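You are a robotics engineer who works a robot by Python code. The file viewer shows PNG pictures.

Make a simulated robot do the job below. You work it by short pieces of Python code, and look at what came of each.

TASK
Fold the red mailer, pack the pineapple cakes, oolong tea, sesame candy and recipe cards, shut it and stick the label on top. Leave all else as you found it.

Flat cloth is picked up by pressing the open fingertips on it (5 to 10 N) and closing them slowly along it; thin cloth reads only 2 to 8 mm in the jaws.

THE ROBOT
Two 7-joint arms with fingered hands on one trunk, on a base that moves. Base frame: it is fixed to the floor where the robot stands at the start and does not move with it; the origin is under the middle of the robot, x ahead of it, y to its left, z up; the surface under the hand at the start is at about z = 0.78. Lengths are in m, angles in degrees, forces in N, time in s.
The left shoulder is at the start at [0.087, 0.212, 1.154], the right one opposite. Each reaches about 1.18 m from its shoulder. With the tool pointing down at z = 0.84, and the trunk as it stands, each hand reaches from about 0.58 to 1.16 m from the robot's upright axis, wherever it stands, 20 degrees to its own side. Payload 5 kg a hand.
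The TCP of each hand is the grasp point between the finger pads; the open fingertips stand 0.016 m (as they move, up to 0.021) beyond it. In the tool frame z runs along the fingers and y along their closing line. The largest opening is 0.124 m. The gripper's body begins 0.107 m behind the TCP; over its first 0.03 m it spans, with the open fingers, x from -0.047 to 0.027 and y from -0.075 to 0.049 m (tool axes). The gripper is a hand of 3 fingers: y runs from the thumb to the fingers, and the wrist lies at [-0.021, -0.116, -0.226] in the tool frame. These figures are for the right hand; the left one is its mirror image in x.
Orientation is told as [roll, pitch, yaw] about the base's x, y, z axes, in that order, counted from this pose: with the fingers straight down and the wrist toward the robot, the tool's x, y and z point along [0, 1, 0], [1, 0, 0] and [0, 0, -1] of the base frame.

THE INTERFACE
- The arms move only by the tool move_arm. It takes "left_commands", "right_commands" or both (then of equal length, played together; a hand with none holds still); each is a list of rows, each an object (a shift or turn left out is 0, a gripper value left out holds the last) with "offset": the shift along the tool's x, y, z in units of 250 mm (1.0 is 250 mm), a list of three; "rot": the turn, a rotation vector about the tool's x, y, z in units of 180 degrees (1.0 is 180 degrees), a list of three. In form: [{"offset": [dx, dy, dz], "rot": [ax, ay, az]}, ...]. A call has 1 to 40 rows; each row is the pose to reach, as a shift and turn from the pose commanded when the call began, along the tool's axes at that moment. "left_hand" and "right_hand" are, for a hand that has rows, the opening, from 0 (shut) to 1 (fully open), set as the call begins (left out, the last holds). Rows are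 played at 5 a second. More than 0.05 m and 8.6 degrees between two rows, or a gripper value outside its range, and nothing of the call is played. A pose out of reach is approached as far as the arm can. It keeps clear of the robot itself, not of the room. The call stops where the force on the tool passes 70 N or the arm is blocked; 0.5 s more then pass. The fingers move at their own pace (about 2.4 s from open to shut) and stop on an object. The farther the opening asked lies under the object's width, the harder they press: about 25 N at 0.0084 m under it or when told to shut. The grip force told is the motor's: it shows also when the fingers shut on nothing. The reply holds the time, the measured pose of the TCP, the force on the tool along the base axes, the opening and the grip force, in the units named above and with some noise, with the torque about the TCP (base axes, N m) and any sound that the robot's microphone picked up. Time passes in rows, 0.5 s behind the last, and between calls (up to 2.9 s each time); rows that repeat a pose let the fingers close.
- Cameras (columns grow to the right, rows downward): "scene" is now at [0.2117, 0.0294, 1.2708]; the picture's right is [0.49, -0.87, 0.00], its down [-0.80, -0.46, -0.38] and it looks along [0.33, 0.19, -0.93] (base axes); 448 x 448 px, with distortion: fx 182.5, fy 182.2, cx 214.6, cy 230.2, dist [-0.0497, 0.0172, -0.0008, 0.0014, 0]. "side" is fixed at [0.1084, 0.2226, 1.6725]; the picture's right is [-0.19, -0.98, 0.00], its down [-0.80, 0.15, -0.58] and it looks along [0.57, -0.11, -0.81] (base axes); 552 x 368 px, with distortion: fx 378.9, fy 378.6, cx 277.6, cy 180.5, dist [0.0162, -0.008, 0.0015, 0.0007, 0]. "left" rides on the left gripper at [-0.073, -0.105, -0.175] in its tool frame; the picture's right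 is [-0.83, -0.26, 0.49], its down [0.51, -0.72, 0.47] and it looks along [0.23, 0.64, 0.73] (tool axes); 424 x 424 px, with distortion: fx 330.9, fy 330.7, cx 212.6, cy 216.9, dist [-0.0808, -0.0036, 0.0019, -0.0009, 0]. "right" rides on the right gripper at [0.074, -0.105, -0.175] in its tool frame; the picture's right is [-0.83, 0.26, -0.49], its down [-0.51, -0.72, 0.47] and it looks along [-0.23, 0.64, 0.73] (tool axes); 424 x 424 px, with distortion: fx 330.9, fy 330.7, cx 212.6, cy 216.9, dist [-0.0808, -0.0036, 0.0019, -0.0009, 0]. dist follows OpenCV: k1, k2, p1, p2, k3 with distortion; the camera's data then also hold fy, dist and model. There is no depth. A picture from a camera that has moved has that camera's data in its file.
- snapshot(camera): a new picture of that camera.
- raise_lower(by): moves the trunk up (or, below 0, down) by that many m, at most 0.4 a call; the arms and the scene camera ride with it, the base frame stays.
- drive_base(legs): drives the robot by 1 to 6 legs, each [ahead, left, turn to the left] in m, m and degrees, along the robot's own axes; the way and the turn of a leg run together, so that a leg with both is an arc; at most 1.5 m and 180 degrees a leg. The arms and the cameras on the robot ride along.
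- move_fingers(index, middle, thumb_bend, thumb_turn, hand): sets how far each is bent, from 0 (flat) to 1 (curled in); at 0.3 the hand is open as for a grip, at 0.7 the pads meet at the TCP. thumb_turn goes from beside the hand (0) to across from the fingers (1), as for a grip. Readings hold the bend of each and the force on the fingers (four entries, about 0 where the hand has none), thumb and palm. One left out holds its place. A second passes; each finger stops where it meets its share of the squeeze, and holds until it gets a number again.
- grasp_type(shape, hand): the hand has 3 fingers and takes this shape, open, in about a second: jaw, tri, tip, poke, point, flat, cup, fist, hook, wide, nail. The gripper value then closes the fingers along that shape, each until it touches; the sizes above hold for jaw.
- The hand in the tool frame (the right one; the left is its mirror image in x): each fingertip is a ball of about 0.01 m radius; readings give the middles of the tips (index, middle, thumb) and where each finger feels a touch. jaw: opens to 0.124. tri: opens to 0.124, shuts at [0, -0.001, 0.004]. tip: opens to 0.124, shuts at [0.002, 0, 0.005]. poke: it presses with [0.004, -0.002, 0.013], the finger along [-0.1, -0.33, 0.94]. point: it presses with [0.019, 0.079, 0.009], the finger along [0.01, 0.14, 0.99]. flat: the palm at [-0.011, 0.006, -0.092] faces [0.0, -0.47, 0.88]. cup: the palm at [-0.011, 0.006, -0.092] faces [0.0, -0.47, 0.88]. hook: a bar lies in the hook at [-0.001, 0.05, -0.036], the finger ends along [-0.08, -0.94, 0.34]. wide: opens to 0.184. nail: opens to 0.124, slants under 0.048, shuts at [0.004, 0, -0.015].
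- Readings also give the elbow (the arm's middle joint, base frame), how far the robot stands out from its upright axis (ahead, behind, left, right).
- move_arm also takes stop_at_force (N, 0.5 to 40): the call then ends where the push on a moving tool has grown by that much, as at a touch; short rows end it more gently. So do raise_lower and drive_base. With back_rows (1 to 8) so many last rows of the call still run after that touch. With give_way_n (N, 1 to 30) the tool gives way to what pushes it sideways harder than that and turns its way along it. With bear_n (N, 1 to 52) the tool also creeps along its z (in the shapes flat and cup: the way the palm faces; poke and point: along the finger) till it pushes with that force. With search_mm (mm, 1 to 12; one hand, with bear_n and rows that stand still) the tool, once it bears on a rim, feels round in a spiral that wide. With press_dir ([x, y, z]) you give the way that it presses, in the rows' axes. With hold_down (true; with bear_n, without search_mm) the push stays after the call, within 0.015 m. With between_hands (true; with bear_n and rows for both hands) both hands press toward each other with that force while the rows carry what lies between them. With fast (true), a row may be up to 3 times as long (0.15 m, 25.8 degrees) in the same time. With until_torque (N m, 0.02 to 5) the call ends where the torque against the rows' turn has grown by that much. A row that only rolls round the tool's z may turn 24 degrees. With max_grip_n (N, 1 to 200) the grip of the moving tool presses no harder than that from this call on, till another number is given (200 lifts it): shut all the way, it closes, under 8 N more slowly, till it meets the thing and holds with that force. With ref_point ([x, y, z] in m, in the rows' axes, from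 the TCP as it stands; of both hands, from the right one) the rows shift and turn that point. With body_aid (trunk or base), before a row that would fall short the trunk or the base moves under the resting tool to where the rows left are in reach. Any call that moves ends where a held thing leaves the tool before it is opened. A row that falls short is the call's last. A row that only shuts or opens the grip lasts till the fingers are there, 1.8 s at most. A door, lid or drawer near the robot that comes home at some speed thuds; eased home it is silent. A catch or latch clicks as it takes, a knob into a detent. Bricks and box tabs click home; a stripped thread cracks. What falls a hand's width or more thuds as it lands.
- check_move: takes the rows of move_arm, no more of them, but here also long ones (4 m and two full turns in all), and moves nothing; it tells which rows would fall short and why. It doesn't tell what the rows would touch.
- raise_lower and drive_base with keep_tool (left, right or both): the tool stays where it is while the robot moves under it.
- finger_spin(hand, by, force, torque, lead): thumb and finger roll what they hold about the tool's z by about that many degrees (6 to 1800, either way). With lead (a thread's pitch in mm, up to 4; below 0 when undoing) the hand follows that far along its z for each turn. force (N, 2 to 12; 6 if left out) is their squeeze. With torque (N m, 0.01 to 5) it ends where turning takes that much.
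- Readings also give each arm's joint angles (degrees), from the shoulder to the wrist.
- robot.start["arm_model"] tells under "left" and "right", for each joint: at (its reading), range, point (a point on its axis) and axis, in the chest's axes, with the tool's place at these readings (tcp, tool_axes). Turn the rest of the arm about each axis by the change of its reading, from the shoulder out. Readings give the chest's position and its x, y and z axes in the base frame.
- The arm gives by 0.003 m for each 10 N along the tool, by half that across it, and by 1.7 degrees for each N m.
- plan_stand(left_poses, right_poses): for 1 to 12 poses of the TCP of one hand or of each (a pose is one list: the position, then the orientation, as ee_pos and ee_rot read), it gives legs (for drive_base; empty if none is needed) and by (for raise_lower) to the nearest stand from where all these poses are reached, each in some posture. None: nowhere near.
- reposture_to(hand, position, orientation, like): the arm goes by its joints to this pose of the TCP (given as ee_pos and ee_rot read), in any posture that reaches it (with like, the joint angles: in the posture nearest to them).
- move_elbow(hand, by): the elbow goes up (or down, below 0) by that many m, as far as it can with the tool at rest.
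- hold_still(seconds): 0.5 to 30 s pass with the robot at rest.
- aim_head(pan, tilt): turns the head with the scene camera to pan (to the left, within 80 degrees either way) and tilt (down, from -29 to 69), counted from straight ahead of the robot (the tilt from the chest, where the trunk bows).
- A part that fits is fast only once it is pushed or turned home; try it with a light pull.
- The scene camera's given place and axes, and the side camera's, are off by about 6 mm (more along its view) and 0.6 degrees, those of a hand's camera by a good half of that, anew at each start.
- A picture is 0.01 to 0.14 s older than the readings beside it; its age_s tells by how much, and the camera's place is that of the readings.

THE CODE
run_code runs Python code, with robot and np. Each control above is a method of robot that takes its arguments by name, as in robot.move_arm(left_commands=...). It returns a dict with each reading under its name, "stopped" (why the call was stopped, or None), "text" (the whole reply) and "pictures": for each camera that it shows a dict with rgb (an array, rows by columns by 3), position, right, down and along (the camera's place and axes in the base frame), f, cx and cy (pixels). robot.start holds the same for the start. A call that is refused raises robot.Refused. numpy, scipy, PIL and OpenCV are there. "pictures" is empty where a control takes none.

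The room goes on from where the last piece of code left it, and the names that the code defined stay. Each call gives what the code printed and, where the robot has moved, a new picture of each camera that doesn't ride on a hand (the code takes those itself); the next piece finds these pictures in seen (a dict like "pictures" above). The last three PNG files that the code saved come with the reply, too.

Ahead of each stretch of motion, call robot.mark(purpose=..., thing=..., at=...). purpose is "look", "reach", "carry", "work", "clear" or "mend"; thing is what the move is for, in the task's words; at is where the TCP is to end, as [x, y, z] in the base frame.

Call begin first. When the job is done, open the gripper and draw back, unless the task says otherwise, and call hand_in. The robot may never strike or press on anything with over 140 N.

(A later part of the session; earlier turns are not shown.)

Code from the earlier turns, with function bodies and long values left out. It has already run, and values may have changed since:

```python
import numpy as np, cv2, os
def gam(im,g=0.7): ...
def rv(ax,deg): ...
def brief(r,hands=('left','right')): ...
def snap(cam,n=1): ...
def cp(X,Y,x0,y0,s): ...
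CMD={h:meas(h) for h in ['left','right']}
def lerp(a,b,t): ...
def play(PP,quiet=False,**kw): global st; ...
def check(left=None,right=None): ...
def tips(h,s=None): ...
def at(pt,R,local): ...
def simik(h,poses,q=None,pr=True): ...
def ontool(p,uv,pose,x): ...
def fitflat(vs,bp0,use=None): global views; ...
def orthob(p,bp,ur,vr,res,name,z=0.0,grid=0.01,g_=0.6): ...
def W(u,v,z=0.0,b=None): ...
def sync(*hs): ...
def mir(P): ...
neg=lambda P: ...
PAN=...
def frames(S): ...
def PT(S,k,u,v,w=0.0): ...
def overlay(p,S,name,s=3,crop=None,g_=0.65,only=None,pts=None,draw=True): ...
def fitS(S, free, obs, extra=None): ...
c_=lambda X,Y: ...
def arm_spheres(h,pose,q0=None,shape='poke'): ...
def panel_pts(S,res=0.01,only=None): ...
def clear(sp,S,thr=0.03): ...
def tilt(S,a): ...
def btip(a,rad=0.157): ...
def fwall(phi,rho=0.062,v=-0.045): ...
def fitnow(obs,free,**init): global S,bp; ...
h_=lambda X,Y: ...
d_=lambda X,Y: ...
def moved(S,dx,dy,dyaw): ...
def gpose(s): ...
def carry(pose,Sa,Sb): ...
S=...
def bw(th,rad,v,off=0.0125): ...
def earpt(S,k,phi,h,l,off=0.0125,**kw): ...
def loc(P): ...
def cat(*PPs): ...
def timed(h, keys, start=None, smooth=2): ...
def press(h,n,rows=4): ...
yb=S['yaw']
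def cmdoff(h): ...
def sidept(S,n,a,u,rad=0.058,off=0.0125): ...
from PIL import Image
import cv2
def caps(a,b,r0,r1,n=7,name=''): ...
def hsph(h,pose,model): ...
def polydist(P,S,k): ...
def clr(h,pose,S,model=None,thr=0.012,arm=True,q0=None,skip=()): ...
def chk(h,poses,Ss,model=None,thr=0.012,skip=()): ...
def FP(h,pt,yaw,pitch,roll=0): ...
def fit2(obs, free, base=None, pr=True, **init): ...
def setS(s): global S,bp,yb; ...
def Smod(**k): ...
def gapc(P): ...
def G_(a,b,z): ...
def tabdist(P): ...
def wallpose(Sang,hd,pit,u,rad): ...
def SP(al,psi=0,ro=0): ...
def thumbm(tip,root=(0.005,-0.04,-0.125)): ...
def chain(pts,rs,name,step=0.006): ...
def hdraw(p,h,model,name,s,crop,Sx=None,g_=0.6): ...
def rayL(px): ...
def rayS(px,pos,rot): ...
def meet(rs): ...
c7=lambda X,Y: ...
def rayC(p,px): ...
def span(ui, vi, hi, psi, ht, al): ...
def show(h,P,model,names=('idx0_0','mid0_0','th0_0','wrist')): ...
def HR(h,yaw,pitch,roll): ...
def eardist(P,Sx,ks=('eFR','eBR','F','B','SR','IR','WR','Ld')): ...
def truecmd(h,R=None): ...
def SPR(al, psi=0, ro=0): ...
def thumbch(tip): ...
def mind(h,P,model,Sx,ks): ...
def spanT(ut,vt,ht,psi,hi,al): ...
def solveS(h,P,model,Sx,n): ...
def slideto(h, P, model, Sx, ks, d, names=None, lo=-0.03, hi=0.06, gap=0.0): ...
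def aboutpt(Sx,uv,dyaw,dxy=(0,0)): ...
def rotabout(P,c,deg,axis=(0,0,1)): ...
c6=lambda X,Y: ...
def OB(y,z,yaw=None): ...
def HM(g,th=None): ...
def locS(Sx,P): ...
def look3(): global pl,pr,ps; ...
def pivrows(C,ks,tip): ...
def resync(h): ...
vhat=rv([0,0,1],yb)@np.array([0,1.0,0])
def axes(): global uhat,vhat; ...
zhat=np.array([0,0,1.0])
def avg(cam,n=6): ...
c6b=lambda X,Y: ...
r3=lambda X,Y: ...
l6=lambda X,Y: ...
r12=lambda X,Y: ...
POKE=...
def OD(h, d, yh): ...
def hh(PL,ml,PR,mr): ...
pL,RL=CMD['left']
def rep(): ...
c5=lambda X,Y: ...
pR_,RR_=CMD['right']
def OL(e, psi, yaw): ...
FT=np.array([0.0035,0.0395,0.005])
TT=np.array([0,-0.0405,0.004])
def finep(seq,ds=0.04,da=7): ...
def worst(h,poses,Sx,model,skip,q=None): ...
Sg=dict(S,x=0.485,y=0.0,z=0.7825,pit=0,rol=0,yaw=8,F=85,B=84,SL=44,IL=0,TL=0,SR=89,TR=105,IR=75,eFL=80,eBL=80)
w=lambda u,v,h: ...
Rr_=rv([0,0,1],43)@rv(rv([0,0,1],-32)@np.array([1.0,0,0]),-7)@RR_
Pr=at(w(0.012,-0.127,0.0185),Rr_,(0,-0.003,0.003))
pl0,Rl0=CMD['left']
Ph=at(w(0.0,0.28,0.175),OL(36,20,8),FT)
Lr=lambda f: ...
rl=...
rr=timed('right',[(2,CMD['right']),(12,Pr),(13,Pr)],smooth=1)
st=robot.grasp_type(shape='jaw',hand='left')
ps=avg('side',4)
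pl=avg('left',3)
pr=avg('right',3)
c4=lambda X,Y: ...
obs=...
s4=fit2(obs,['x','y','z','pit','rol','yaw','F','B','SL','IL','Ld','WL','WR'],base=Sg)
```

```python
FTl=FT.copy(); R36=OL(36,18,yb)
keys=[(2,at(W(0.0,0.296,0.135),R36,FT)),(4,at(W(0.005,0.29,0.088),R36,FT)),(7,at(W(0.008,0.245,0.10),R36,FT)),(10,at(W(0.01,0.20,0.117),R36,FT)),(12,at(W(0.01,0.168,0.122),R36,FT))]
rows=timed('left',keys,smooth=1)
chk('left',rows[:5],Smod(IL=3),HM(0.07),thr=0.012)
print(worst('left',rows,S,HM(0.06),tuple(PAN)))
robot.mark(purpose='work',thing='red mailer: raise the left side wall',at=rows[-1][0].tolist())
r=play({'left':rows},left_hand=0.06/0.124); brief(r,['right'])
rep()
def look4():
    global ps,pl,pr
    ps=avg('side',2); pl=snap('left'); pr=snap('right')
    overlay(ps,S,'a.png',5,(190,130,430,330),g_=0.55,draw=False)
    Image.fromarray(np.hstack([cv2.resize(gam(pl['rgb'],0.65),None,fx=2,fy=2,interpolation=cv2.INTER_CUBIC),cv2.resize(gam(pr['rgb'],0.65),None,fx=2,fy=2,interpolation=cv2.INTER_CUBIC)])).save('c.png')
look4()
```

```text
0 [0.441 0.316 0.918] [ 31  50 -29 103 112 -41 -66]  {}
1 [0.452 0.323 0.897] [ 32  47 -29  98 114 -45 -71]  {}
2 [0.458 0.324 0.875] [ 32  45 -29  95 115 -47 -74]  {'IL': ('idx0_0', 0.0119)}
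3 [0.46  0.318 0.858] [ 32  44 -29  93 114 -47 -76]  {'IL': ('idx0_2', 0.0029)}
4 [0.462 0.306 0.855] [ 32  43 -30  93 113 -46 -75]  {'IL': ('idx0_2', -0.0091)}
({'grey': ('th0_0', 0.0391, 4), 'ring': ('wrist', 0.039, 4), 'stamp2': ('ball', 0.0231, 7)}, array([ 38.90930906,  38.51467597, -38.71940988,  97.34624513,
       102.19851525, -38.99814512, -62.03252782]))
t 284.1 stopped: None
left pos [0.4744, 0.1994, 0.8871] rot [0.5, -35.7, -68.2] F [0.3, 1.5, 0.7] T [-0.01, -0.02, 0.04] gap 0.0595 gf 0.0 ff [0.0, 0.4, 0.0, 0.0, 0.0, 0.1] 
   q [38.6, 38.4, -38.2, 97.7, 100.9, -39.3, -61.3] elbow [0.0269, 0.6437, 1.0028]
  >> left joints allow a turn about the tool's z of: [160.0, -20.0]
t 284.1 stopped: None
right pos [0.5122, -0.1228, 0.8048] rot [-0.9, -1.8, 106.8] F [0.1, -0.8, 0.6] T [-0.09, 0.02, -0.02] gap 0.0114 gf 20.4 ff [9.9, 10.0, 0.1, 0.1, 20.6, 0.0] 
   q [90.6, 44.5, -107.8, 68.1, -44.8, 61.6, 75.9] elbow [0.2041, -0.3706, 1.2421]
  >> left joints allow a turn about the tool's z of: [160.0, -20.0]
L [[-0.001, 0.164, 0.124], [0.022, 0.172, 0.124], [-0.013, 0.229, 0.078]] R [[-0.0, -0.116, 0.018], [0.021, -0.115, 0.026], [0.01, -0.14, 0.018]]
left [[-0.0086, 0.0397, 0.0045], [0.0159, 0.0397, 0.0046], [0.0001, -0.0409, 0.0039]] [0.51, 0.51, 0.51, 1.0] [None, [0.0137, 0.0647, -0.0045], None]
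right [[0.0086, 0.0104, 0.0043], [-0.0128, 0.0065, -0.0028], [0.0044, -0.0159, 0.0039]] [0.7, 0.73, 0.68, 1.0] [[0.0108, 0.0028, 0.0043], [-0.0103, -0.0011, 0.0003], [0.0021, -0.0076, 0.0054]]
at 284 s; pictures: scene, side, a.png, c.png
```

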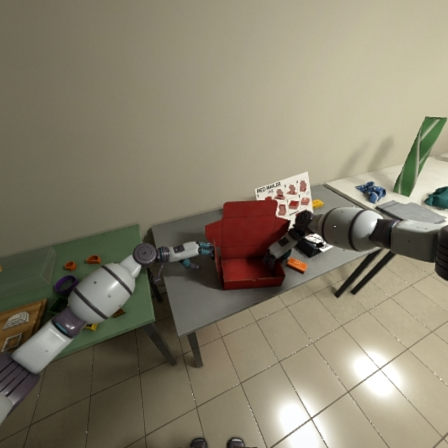

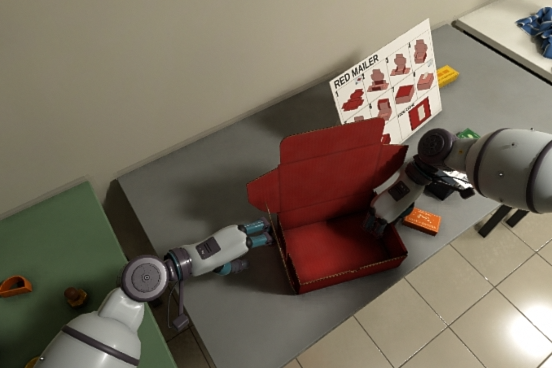

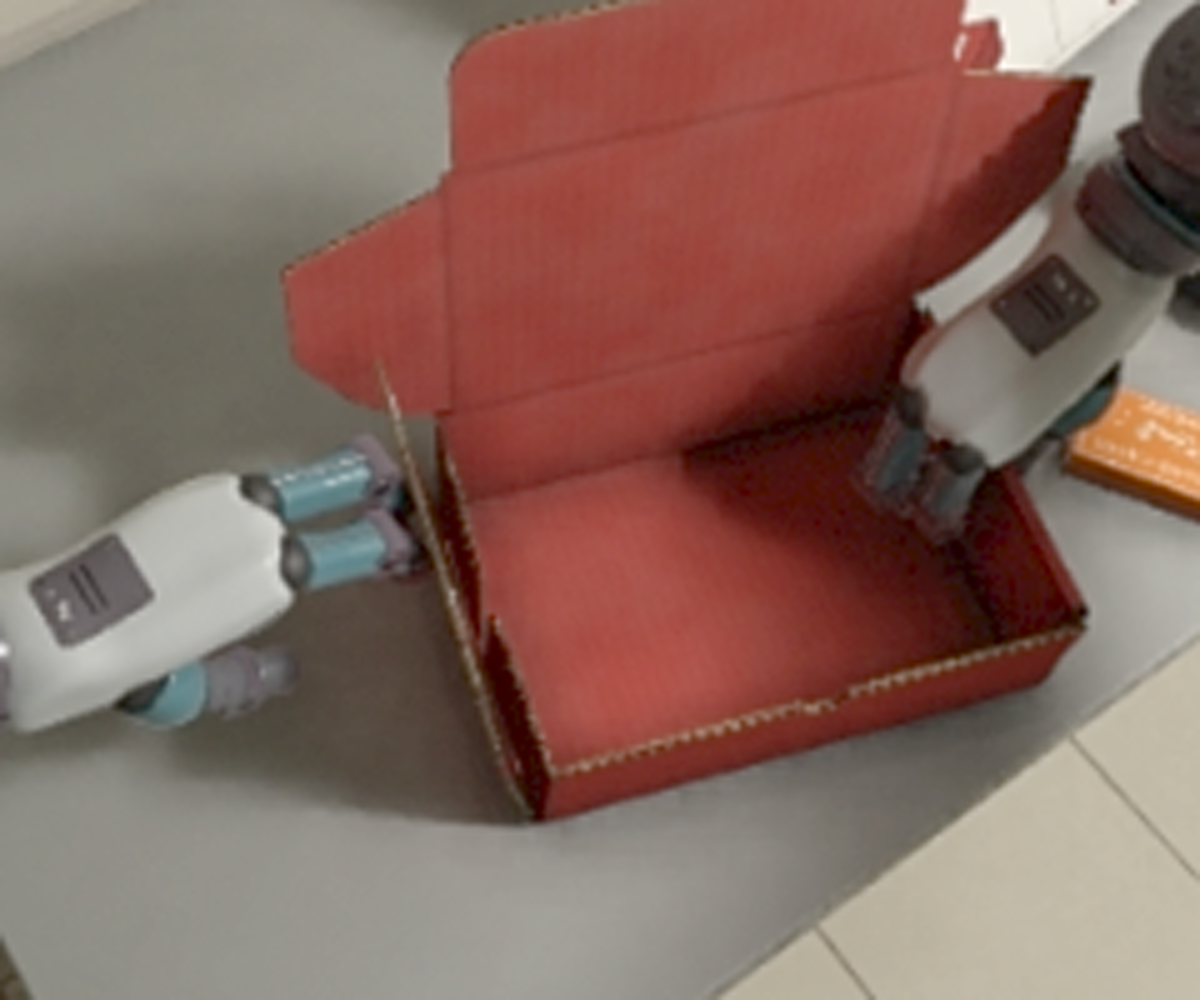

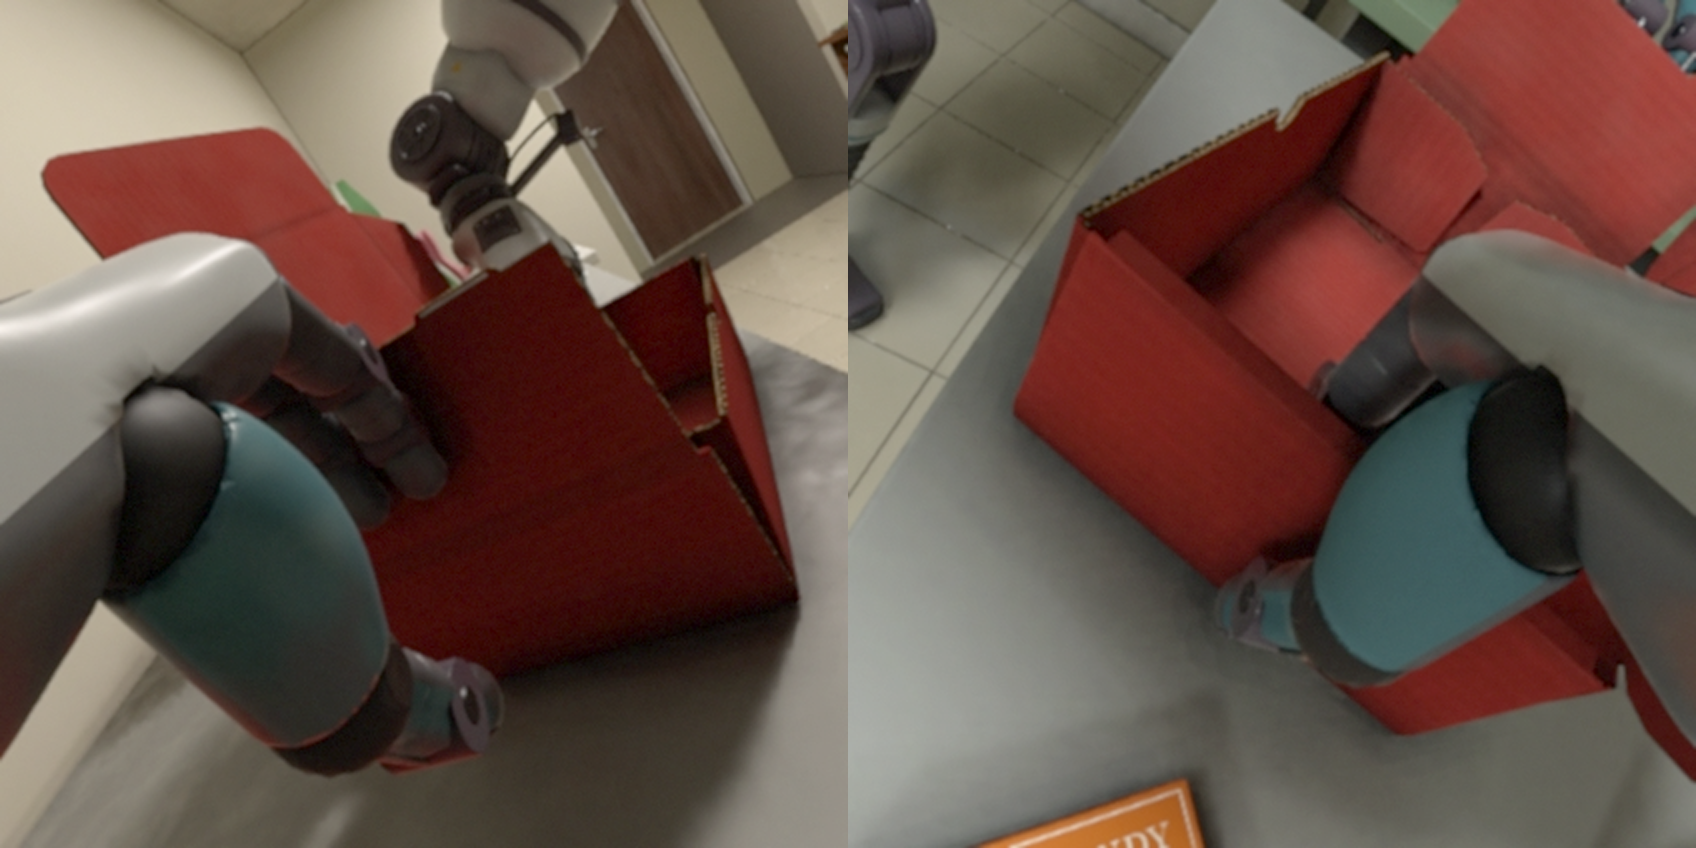

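```python
R36b=OL(37,10,yb)
keys=[(2,at(W(0.01,0.137,0.126),R36,FT)),(4,at(W(0.012,0.106,0.12),lerp((pL,R36),(pL,R36b),0.5)[1],FT)),(6,at(W(0.004,0.146,0.059),R36b,TT)),(8,at(W(0.005,0.1345,0.054),R36b,TT))]
rows=timed('left',keys,smooth=1)
print(worst('left',rows,S,HM(0.06),tuple(PAN)))
robot.mark(purpose='work',thing='red mailer: fold the left inner wall over the ears',at=rows[-1][0].tolist())
r=play({'left':rows}); brief(r,['right'])
rep(); look4()
```

```text
({'stamp2': ('ball2', 0.0255, 4), 'ring': ('ball', 0.0363, 6), 'grey': ('th0_0', 0.0473, 7), 'green': ('ball', 0.055, 7)}, array([ 44.21517649,  27.50060724, -42.19136866,  86.95833723,
       102.75718285, -45.19020911, -68.7421184 ]))
t 286.0 stopped: None
left pos [0.4951, 0.1076, 0.8672] rot [0.2, -36.9, -75.9] F [-1.9, 4.8, 3.9] T [0.08, -0.03, -0.04] gap 0.0622 gf 1.2 ff [0.0, 2.2, 0.0, 0.0, 4.0, 0.1] 
   q [44.3, 27.6, -42.0, 87.1, 102.6, -45.4, -68.6] elbow [0.083, 0.5622, 0.9785]
  >> left joints allow a turn about the tool's z of: [140.0, -20.0]
t 286.0 stopped: None
right pos [0.5128, -0.1251, 0.8047] rot [-1.0, -1.7, 106.8] F [0.0, -3.8, -0.2] T [-0.08, 0.03, -0.03] gap 0.0114 gf 19.3 ff [9.4, 8.4, 0.1, 0.0, 21.6, 0.1] 
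   q [90.5, 44.5, -107.8, 68.0, -44.8, 61.6, 75.9] elbow [0.2041, -0.3706, 1.2421]
  >> left joints allow a turn about the tool's z of: [140.0, -20.0]
L [[0.007, 0.072, 0.106], [0.032, 0.076, 0.105], [0.004, 0.137, 0.056]] R [[0.0, -0.118, 0.018], [0.022, -0.117, 0.025], [0.01, -0.143, 0.018]]
left [[-0.0095, 0.0398, 0.0037], [0.0159, 0.0397, 0.0046], [-0.0007, -0.0423, 0.0044]] [0.5, 0.51, 0.5, 1.0] [None, [0.0097, 0.0376, 0.0161], [-0.0016, -0.0346, 0.0089]]
right [[0.0086, 0.0104, 0.0043], [-0.0128, 0.0065, -0.0028], [0.0044, -0.0159, 0.0039]] [0.7, 0.73, 0.68, 1.0] [[0.0106, 0.0031, 0.0037], [-0.0104, -0.001, 0.0002], [0.0018, -0.0081, 0.005]]
at 286 s; pictures: scene, side, a.png, c.png
```

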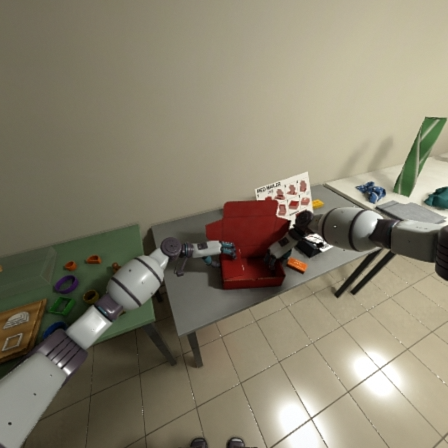

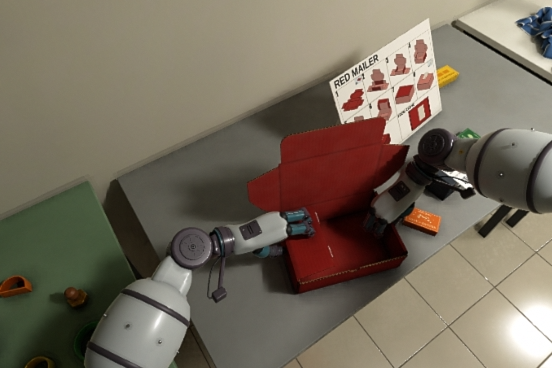

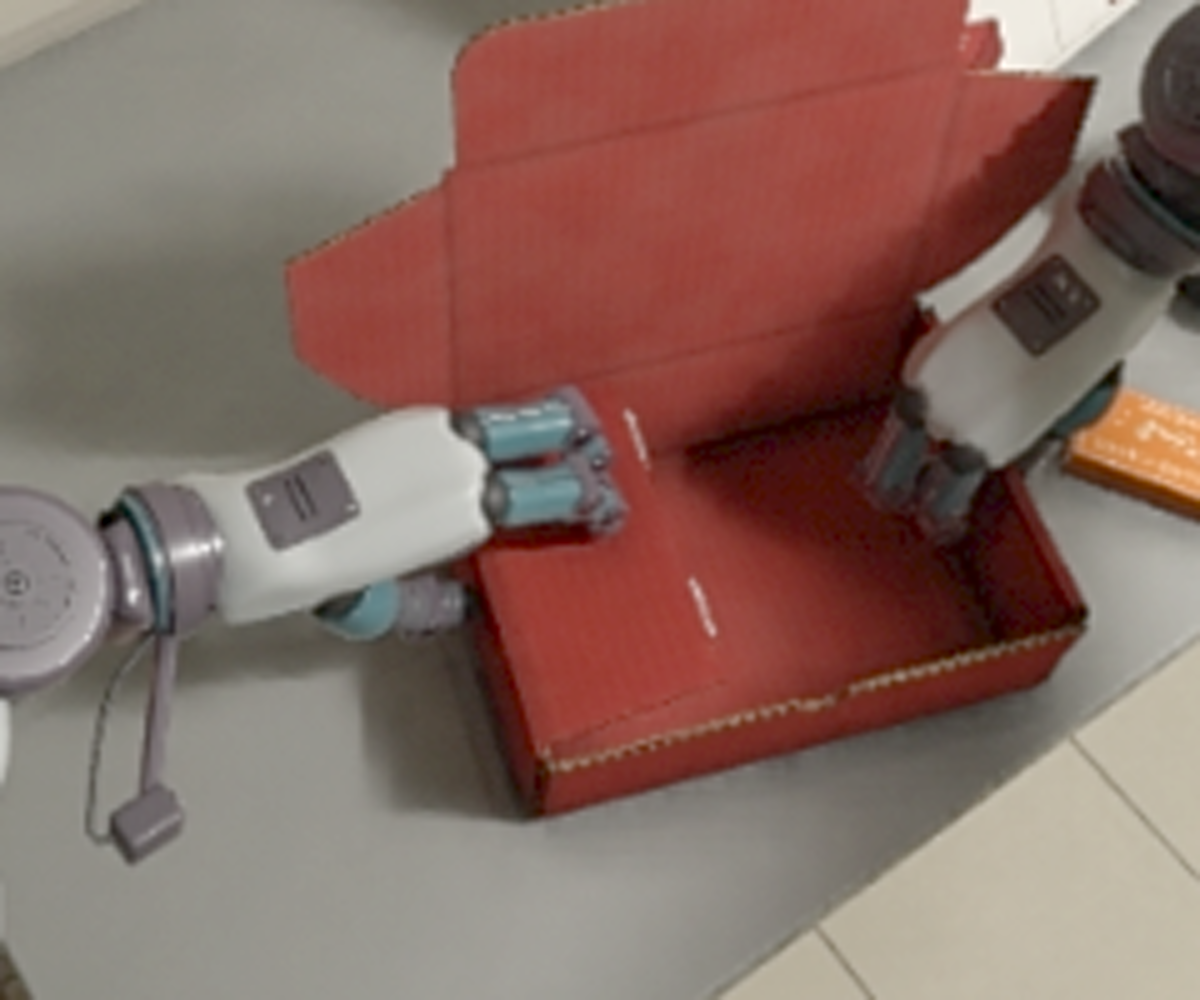

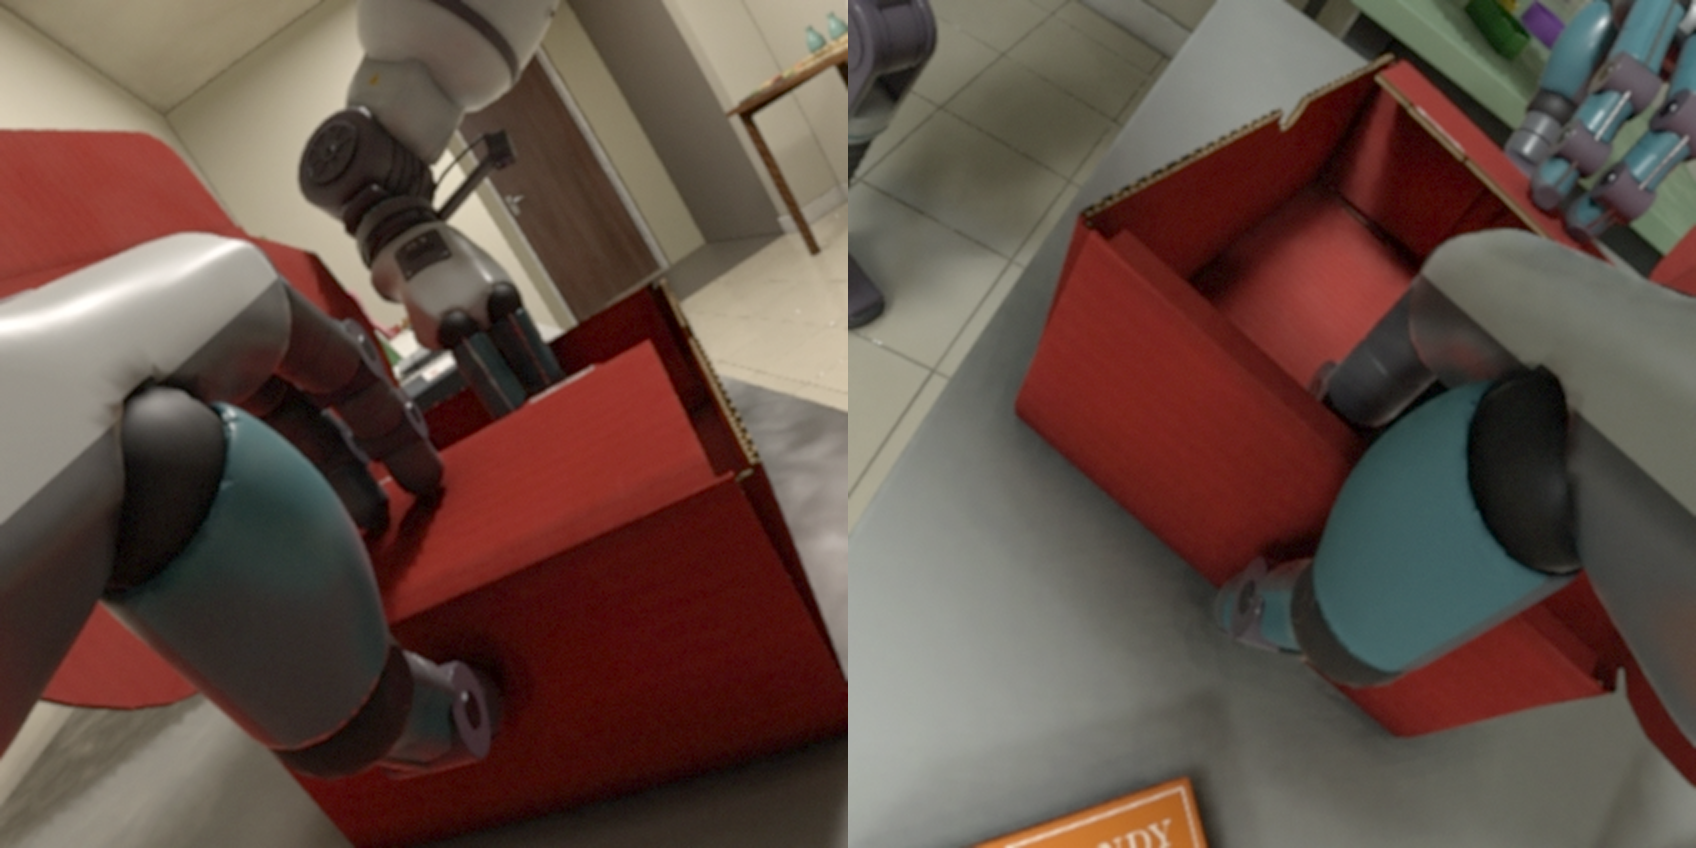

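```python
TT2=np.array([0,-0.0305,0.004])
C=lambda h_,v_=0.1345: W(0.006,v_,h_)
rows=[at(C(0.053),OL(33,9,yb),(TT+TT2)/2),at(C(0.051),OL(28,7,yb),TT2),at(C(0.046),OL(22,5,yb),TT2),at(C(0.039),OL(16,3,yb),TT2),at(C(0.031),OL(11,1,yb),TT2),at(C(0.024),OL(8,0,yb),TT2)]
print(worst('left',rows,S,HM(0.04),tuple(PAN)))
robot.mark(purpose='work',thing='red mailer: fold the left inner wall down into the box',at=rows[-1][0].tolist())
r=play({'left':rows},left_hand=0.04/0.124); brief(r,['right'])
rep(); look4()
```

```text
({'grey': ('th0_0', 0.0175, 5), 'stamp2': ('ball2', 0.0389, 0), 'ring': ('ball', 0.0439, 0)}, array([ 59.44097217,  25.93660482, -59.48277174,  82.66446269,
        82.85982516, -58.01707146, -50.46076727]))
t 287.8 stopped: None
left pos [0.4918, 0.1076, 0.8164] rot [0.0, -7.3, -85.6] F [-1.1, 3.6, 2.9] T [0.02, -0.02, 0.0] gap 0.0448 gf 8.2 ff [1.7, 0.5, 0.0, 0.1, 5.3, 0.1] 
   q [59.8, 26.0, -59.5, 82.9, 82.0, -58.4, -49.6] elbow [0.1711, 0.5486, 1.0433]
  >> left joints allow a turn about the tool's z of: [140.0, -180.0]
t 287.8 stopped: None
right pos [0.5126, -0.1248, 0.8047] rot [-1.0, -1.7, 106.8] F [0.3, -3.9, -0.8] T [-0.09, 0.03, -0.03] gap 0.0114 gf 19.7 ff [9.5, 8.7, 0.1, 0.0, 21.6, 0.1] 
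   q [90.7, 44.6, -107.8, 68.2, -44.9, 61.5, 76.0] elbow [0.2041, -0.3706, 1.2421]
  >> left joints allow a turn about the tool's z of: [140.0, -180.0]
L [[-0.002, 0.076, 0.033], [0.023, 0.075, 0.033], [0.006, 0.138, 0.027]] R [[0.0, -0.118, 0.018], [0.022, -0.117, 0.025], [0.01, -0.143, 0.018]]
left [[-0.0094, 0.0308, 0.0049], [0.0158, 0.0319, 0.005], [-0.0005, -0.0315, 0.0026]] [0.57, 0.56, 0.55, 1.0] [[-0.0093, 0.0234, 0.0095], [0.0161, 0.0239, 0.009], [0.0001, -0.0241, 0.0039]]
right [[0.0086, 0.0104, 0.0043], [-0.0128, 0.0065, -0.0028], [0.0044, -0.0159, 0.0039]] [0.7, 0.73, 0.68, 1.0] [[0.011, 0.0029, 0.0045], [-0.0101, -0.0014, -0.0001], [0.0016, -0.0084, 0.0048]]
at 288 s; pictures: scene, side, a.png, c.png
```

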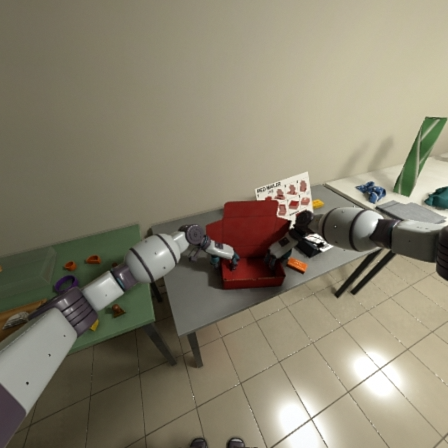

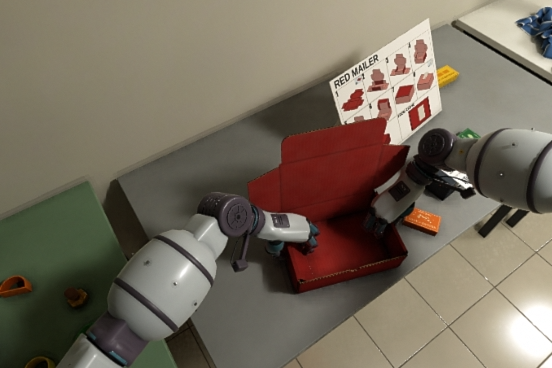

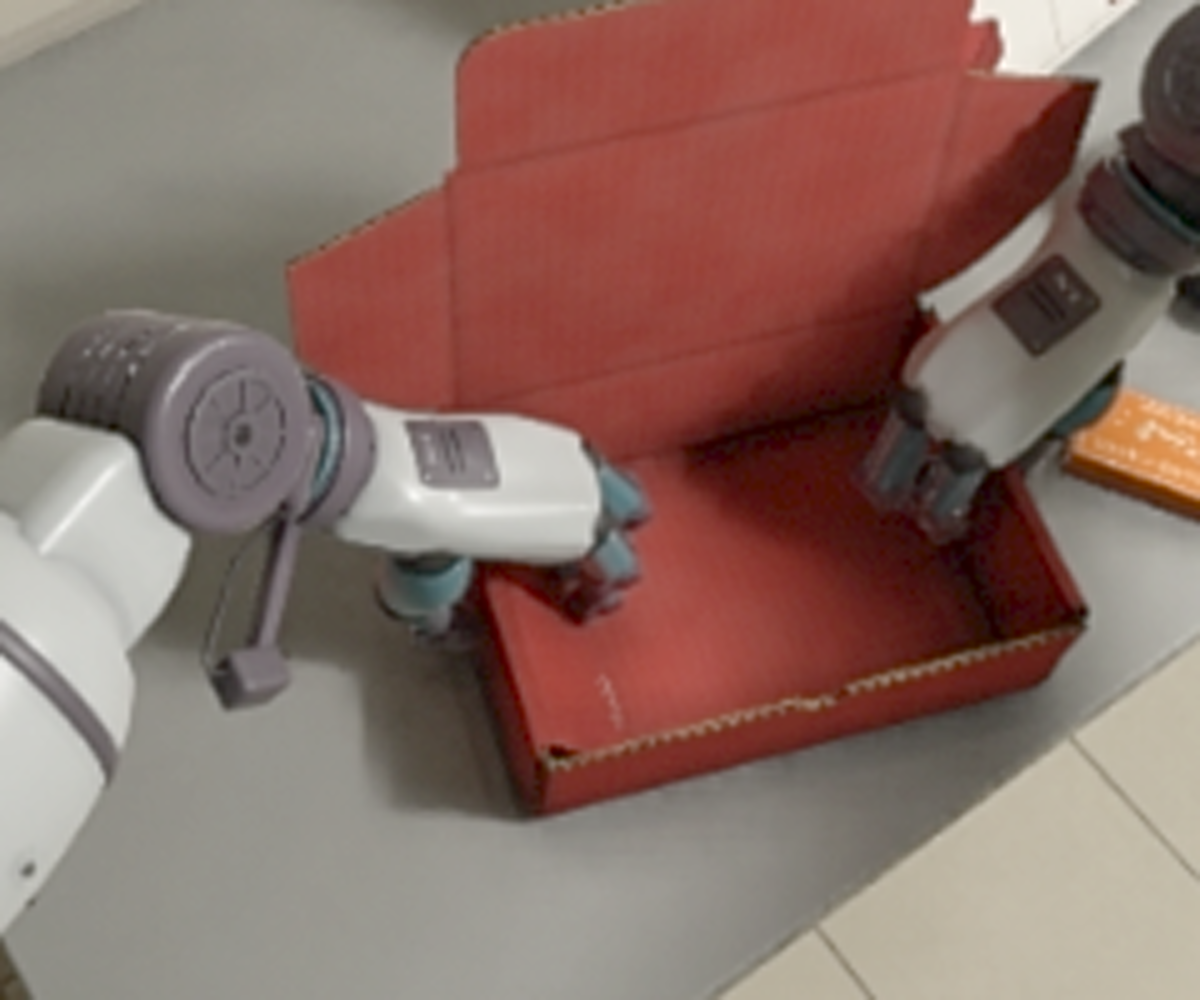

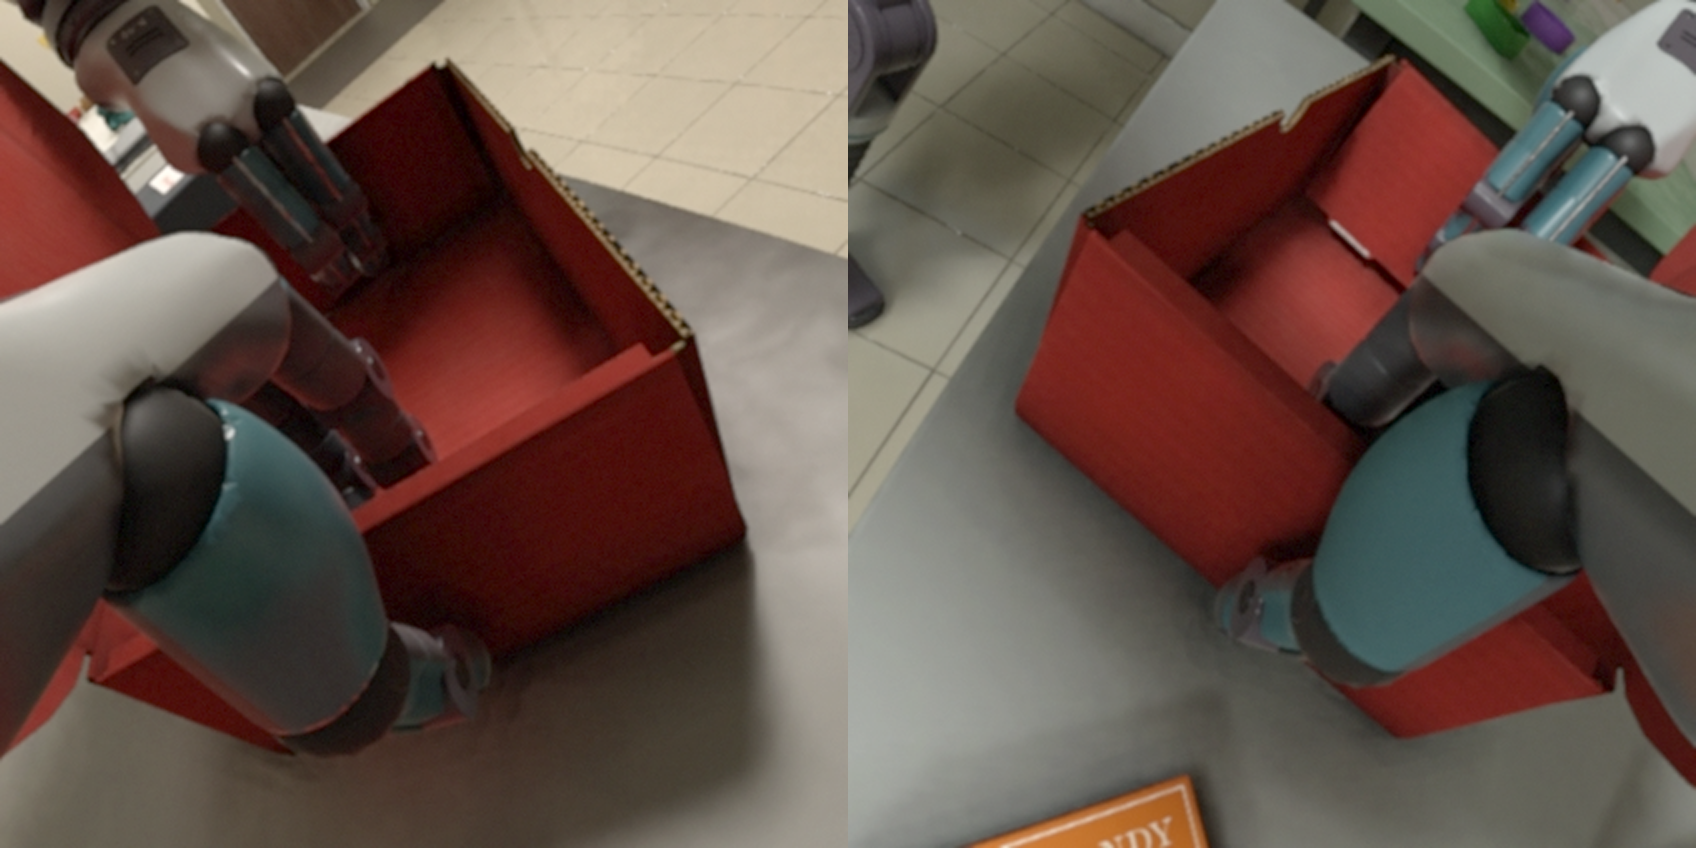

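```python
pl0,Rl0=CMD['left']
d=vhat*0.012-zhat*0.007
rows=[(pl0+d*f,Rl0) for f in (0.5,1)]
robot.mark(purpose='work',thing='red mailer: press the left inner wall out against the ears',at=rows[-1][0].tolist())
r=play({'left':rows}); brief(r,['right']); rep()
for k in range(3):
    st=robot.move_fingers(index=0.88,middle=0.88,thumb_bend=0.74,hand='left')
    brief(st); 
    if st['left_finger_gap']<0.0125: break
rep(); look4()
```

```text
t 289.8 stopped: stopped in row 2 (left hand): the held thing left the tool; the commanded pose is now the measured one
left pos [0.4901, 0.1185, 0.8093] rot [0.2, -7.5, -85.7] F [-0.5, -0.7, 0.4] T [-0.01, -0.05, -0.02] gap 0.0385 gf 0.0 ff [0.5, 1.0, 0.0, 0.0, 0.0, 0.0] 
   q [59.0, 26.8, -59.0, 82.9, 82.7, -58.2, -51.0] elbow [0.1662, 0.5559, 1.0356]
  >> left joints allow a turn about the tool's z of: [140.0, -180.0]
  >> stopped in row 2 (left hand): the held thing left the tool; the commanded pose is now the measured one
t 289.8 stopped: stopped in row 2 (left hand): the held thing left the tool; the commanded pose is now the measured one
right pos [0.5132, -0.1238, 0.8051] rot [-1.0, -1.8, 106.9] F [-0.3, 2.4, -0.2] T [-0.05, 0.04, -0.01] gap 0.0114 gf 20.9 ff [10.5, 10.8, 0.1, 0.0, 19.6, 0.0] 
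   q [90.7, 44.6, -107.7, 68.3, -44.8, 61.5, 76.0] elbow [0.2041, -0.3706, 1.2421]
  >> left joints allow a turn about the tool's z of: [140.0, -180.0]
  >> stopped in row 2 (left hand): the held thing left the tool; the commanded pose is now the measured one
L [[-0.003, 0.088, 0.026], [0.021, 0.088, 0.026], [0.007, 0.148, 0.019]] R [[0.001, -0.117, 0.018], [0.022, -0.116, 0.026], [0.011, -0.142, 0.018]]
left [[-0.0089, 0.03, 0.0044], [0.0147, 0.0303, 0.0045], [0.0008, -0.0305, 0.0037]] [0.56, 0.57, 0.58, 1.0] [[-0.0084, 0.0224, 0.008], [0.0154, 0.0227, 0.0068], None]
right [[0.0086, 0.0104, 0.0043], [-0.0128, 0.0065, -0.0028], [0.0044, -0.0159, 0.0039]] [0.7, 0.73, 0.68, 1.0] [[0.0105, 0.0028, 0.0037], [-0.0083, -0.0013, 0.0015], [0.0017, -0.0079, 0.0044]]
t 290.9 stopped: None
left pos [0.4906, 0.1216, 0.8084] rot [0.2, -7.3, -85.6] F [-2.2, 9.3, 2.1] T [-0.05, -0.02, 0.0] gap 0.0276 gf 13.7 ff [4.2, 5.1, 0.0, 0.1, 17.7, 0.0] 
   q [58.9, 27.0, -59.0, 82.9, 82.7, -58.3, -51.2] elbow [0.1636, 0.5515, 1.0405]
right pos [0.5125, -0.1265, 0.8054] rot [-0.9, -1.7, 106.8] F [0.4, -8.3, 1.3] T [-0.12, 0.03, -0.02] gap 0.0115 gf 19.9 ff [8.2, 7.3, 0.0, 0.0, 23.5, 0.1] 
   q [90.7, 44.7, -107.8, 68.1, -45.0, 61.6, 76.0] elbow [0.1993, -0.373, 1.2431]
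t 291.7 stopped: None
left pos [0.4902, 0.121, 0.8085] rot [0.2, -7.6, -85.6] F [-1.8, 7.1, 4.5] T [-0.15, -0.01, 0.02] gap 0.0271 gf 15.3 ff [6.1, 7.0, 0.0, 0.1, 17.9, 0.0] 
   q [58.9, 27.0, -58.9, 83.0, 82.8, -58.1, -51.2] elbow [0.1636, 0.5515, 1.0405]
right pos [0.5125, -0.1264, 0.8054] rot [-0.9, -1.7, 106.9] F [-0.1, -6.5, -0.1] T [-0.1, 0.05, -0.04] gap 0.0115 gf 19.9 ff [8.5, 7.6, 0.0, 0.0, 23.3, 0.0] 
   q [90.7, 44.7, -107.8, 68.1, -45.0, 61.6, 76.0] elbow [0.1993, -0.373, 1.2431]
t 292.6 stopped: None
left pos [0.4889, 0.1203, 0.8088] rot [0.2, -7.6, -85.6] F [-1.5, 4.6, 3.7] T [-0.12, -0.05, -0.03] gap 0.0253 gf 18.8 ff [8.4, 8.1, 0.0, 0.0, 20.2, 0.0] 
   q [58.9, 27.0, -58.9, 83.0, 82.8, -58.1, -51.2] elbow [0.1636, 0.5515, 1.0405]
right pos [0.5124, -0.1262, 0.8054] rot [-0.9, -1.7, 106.9] F [1.9, -7.1, 0.2] T [-0.1, 0.03, -0.01] gap 0.0115 gf 19.8 ff [8.5, 7.8, 0.0, 0.1, 23.1, 0.0] 
   q [90.7, 44.6, -107.8, 68.1, -45.0, 61.6, 76.0] elbow [0.1993, -0.373, 1.2431]
L [[-0.004, 0.097, 0.021], [0.022, 0.096, 0.021], [0.005, 0.136, 0.019]] R [[-0.0, -0.119, 0.019], [0.023, -0.12, 0.027], [0.01, -0.144, 0.017]]
left [[-0.0089, 0.0222, 0.0081], [0.0171, 0.0235, 0.009], [-0.0001, -0.0171, 0.0053]] [0.59, 0.59, 0.68, 1.0] [[-0.009, 0.0155, 0.0089], [0.017, 0.0161, 0.0102], [0.0006, -0.0087, 0.0062]]
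right [[0.0086, 0.0104, 0.0043], [-0.0136, 0.0048, -0.0041], [0.0038, -0.0163, 0.0053]] [0.7, 0.73, 0.68, 1.0] [[0.0101, 0.0035, 0.0024], [-0.0098, -0.0023, 0.0002], [0.0024, -0.0096, 0.005]]
at 293 s; pictures: scene, side, a.png, c.png
```

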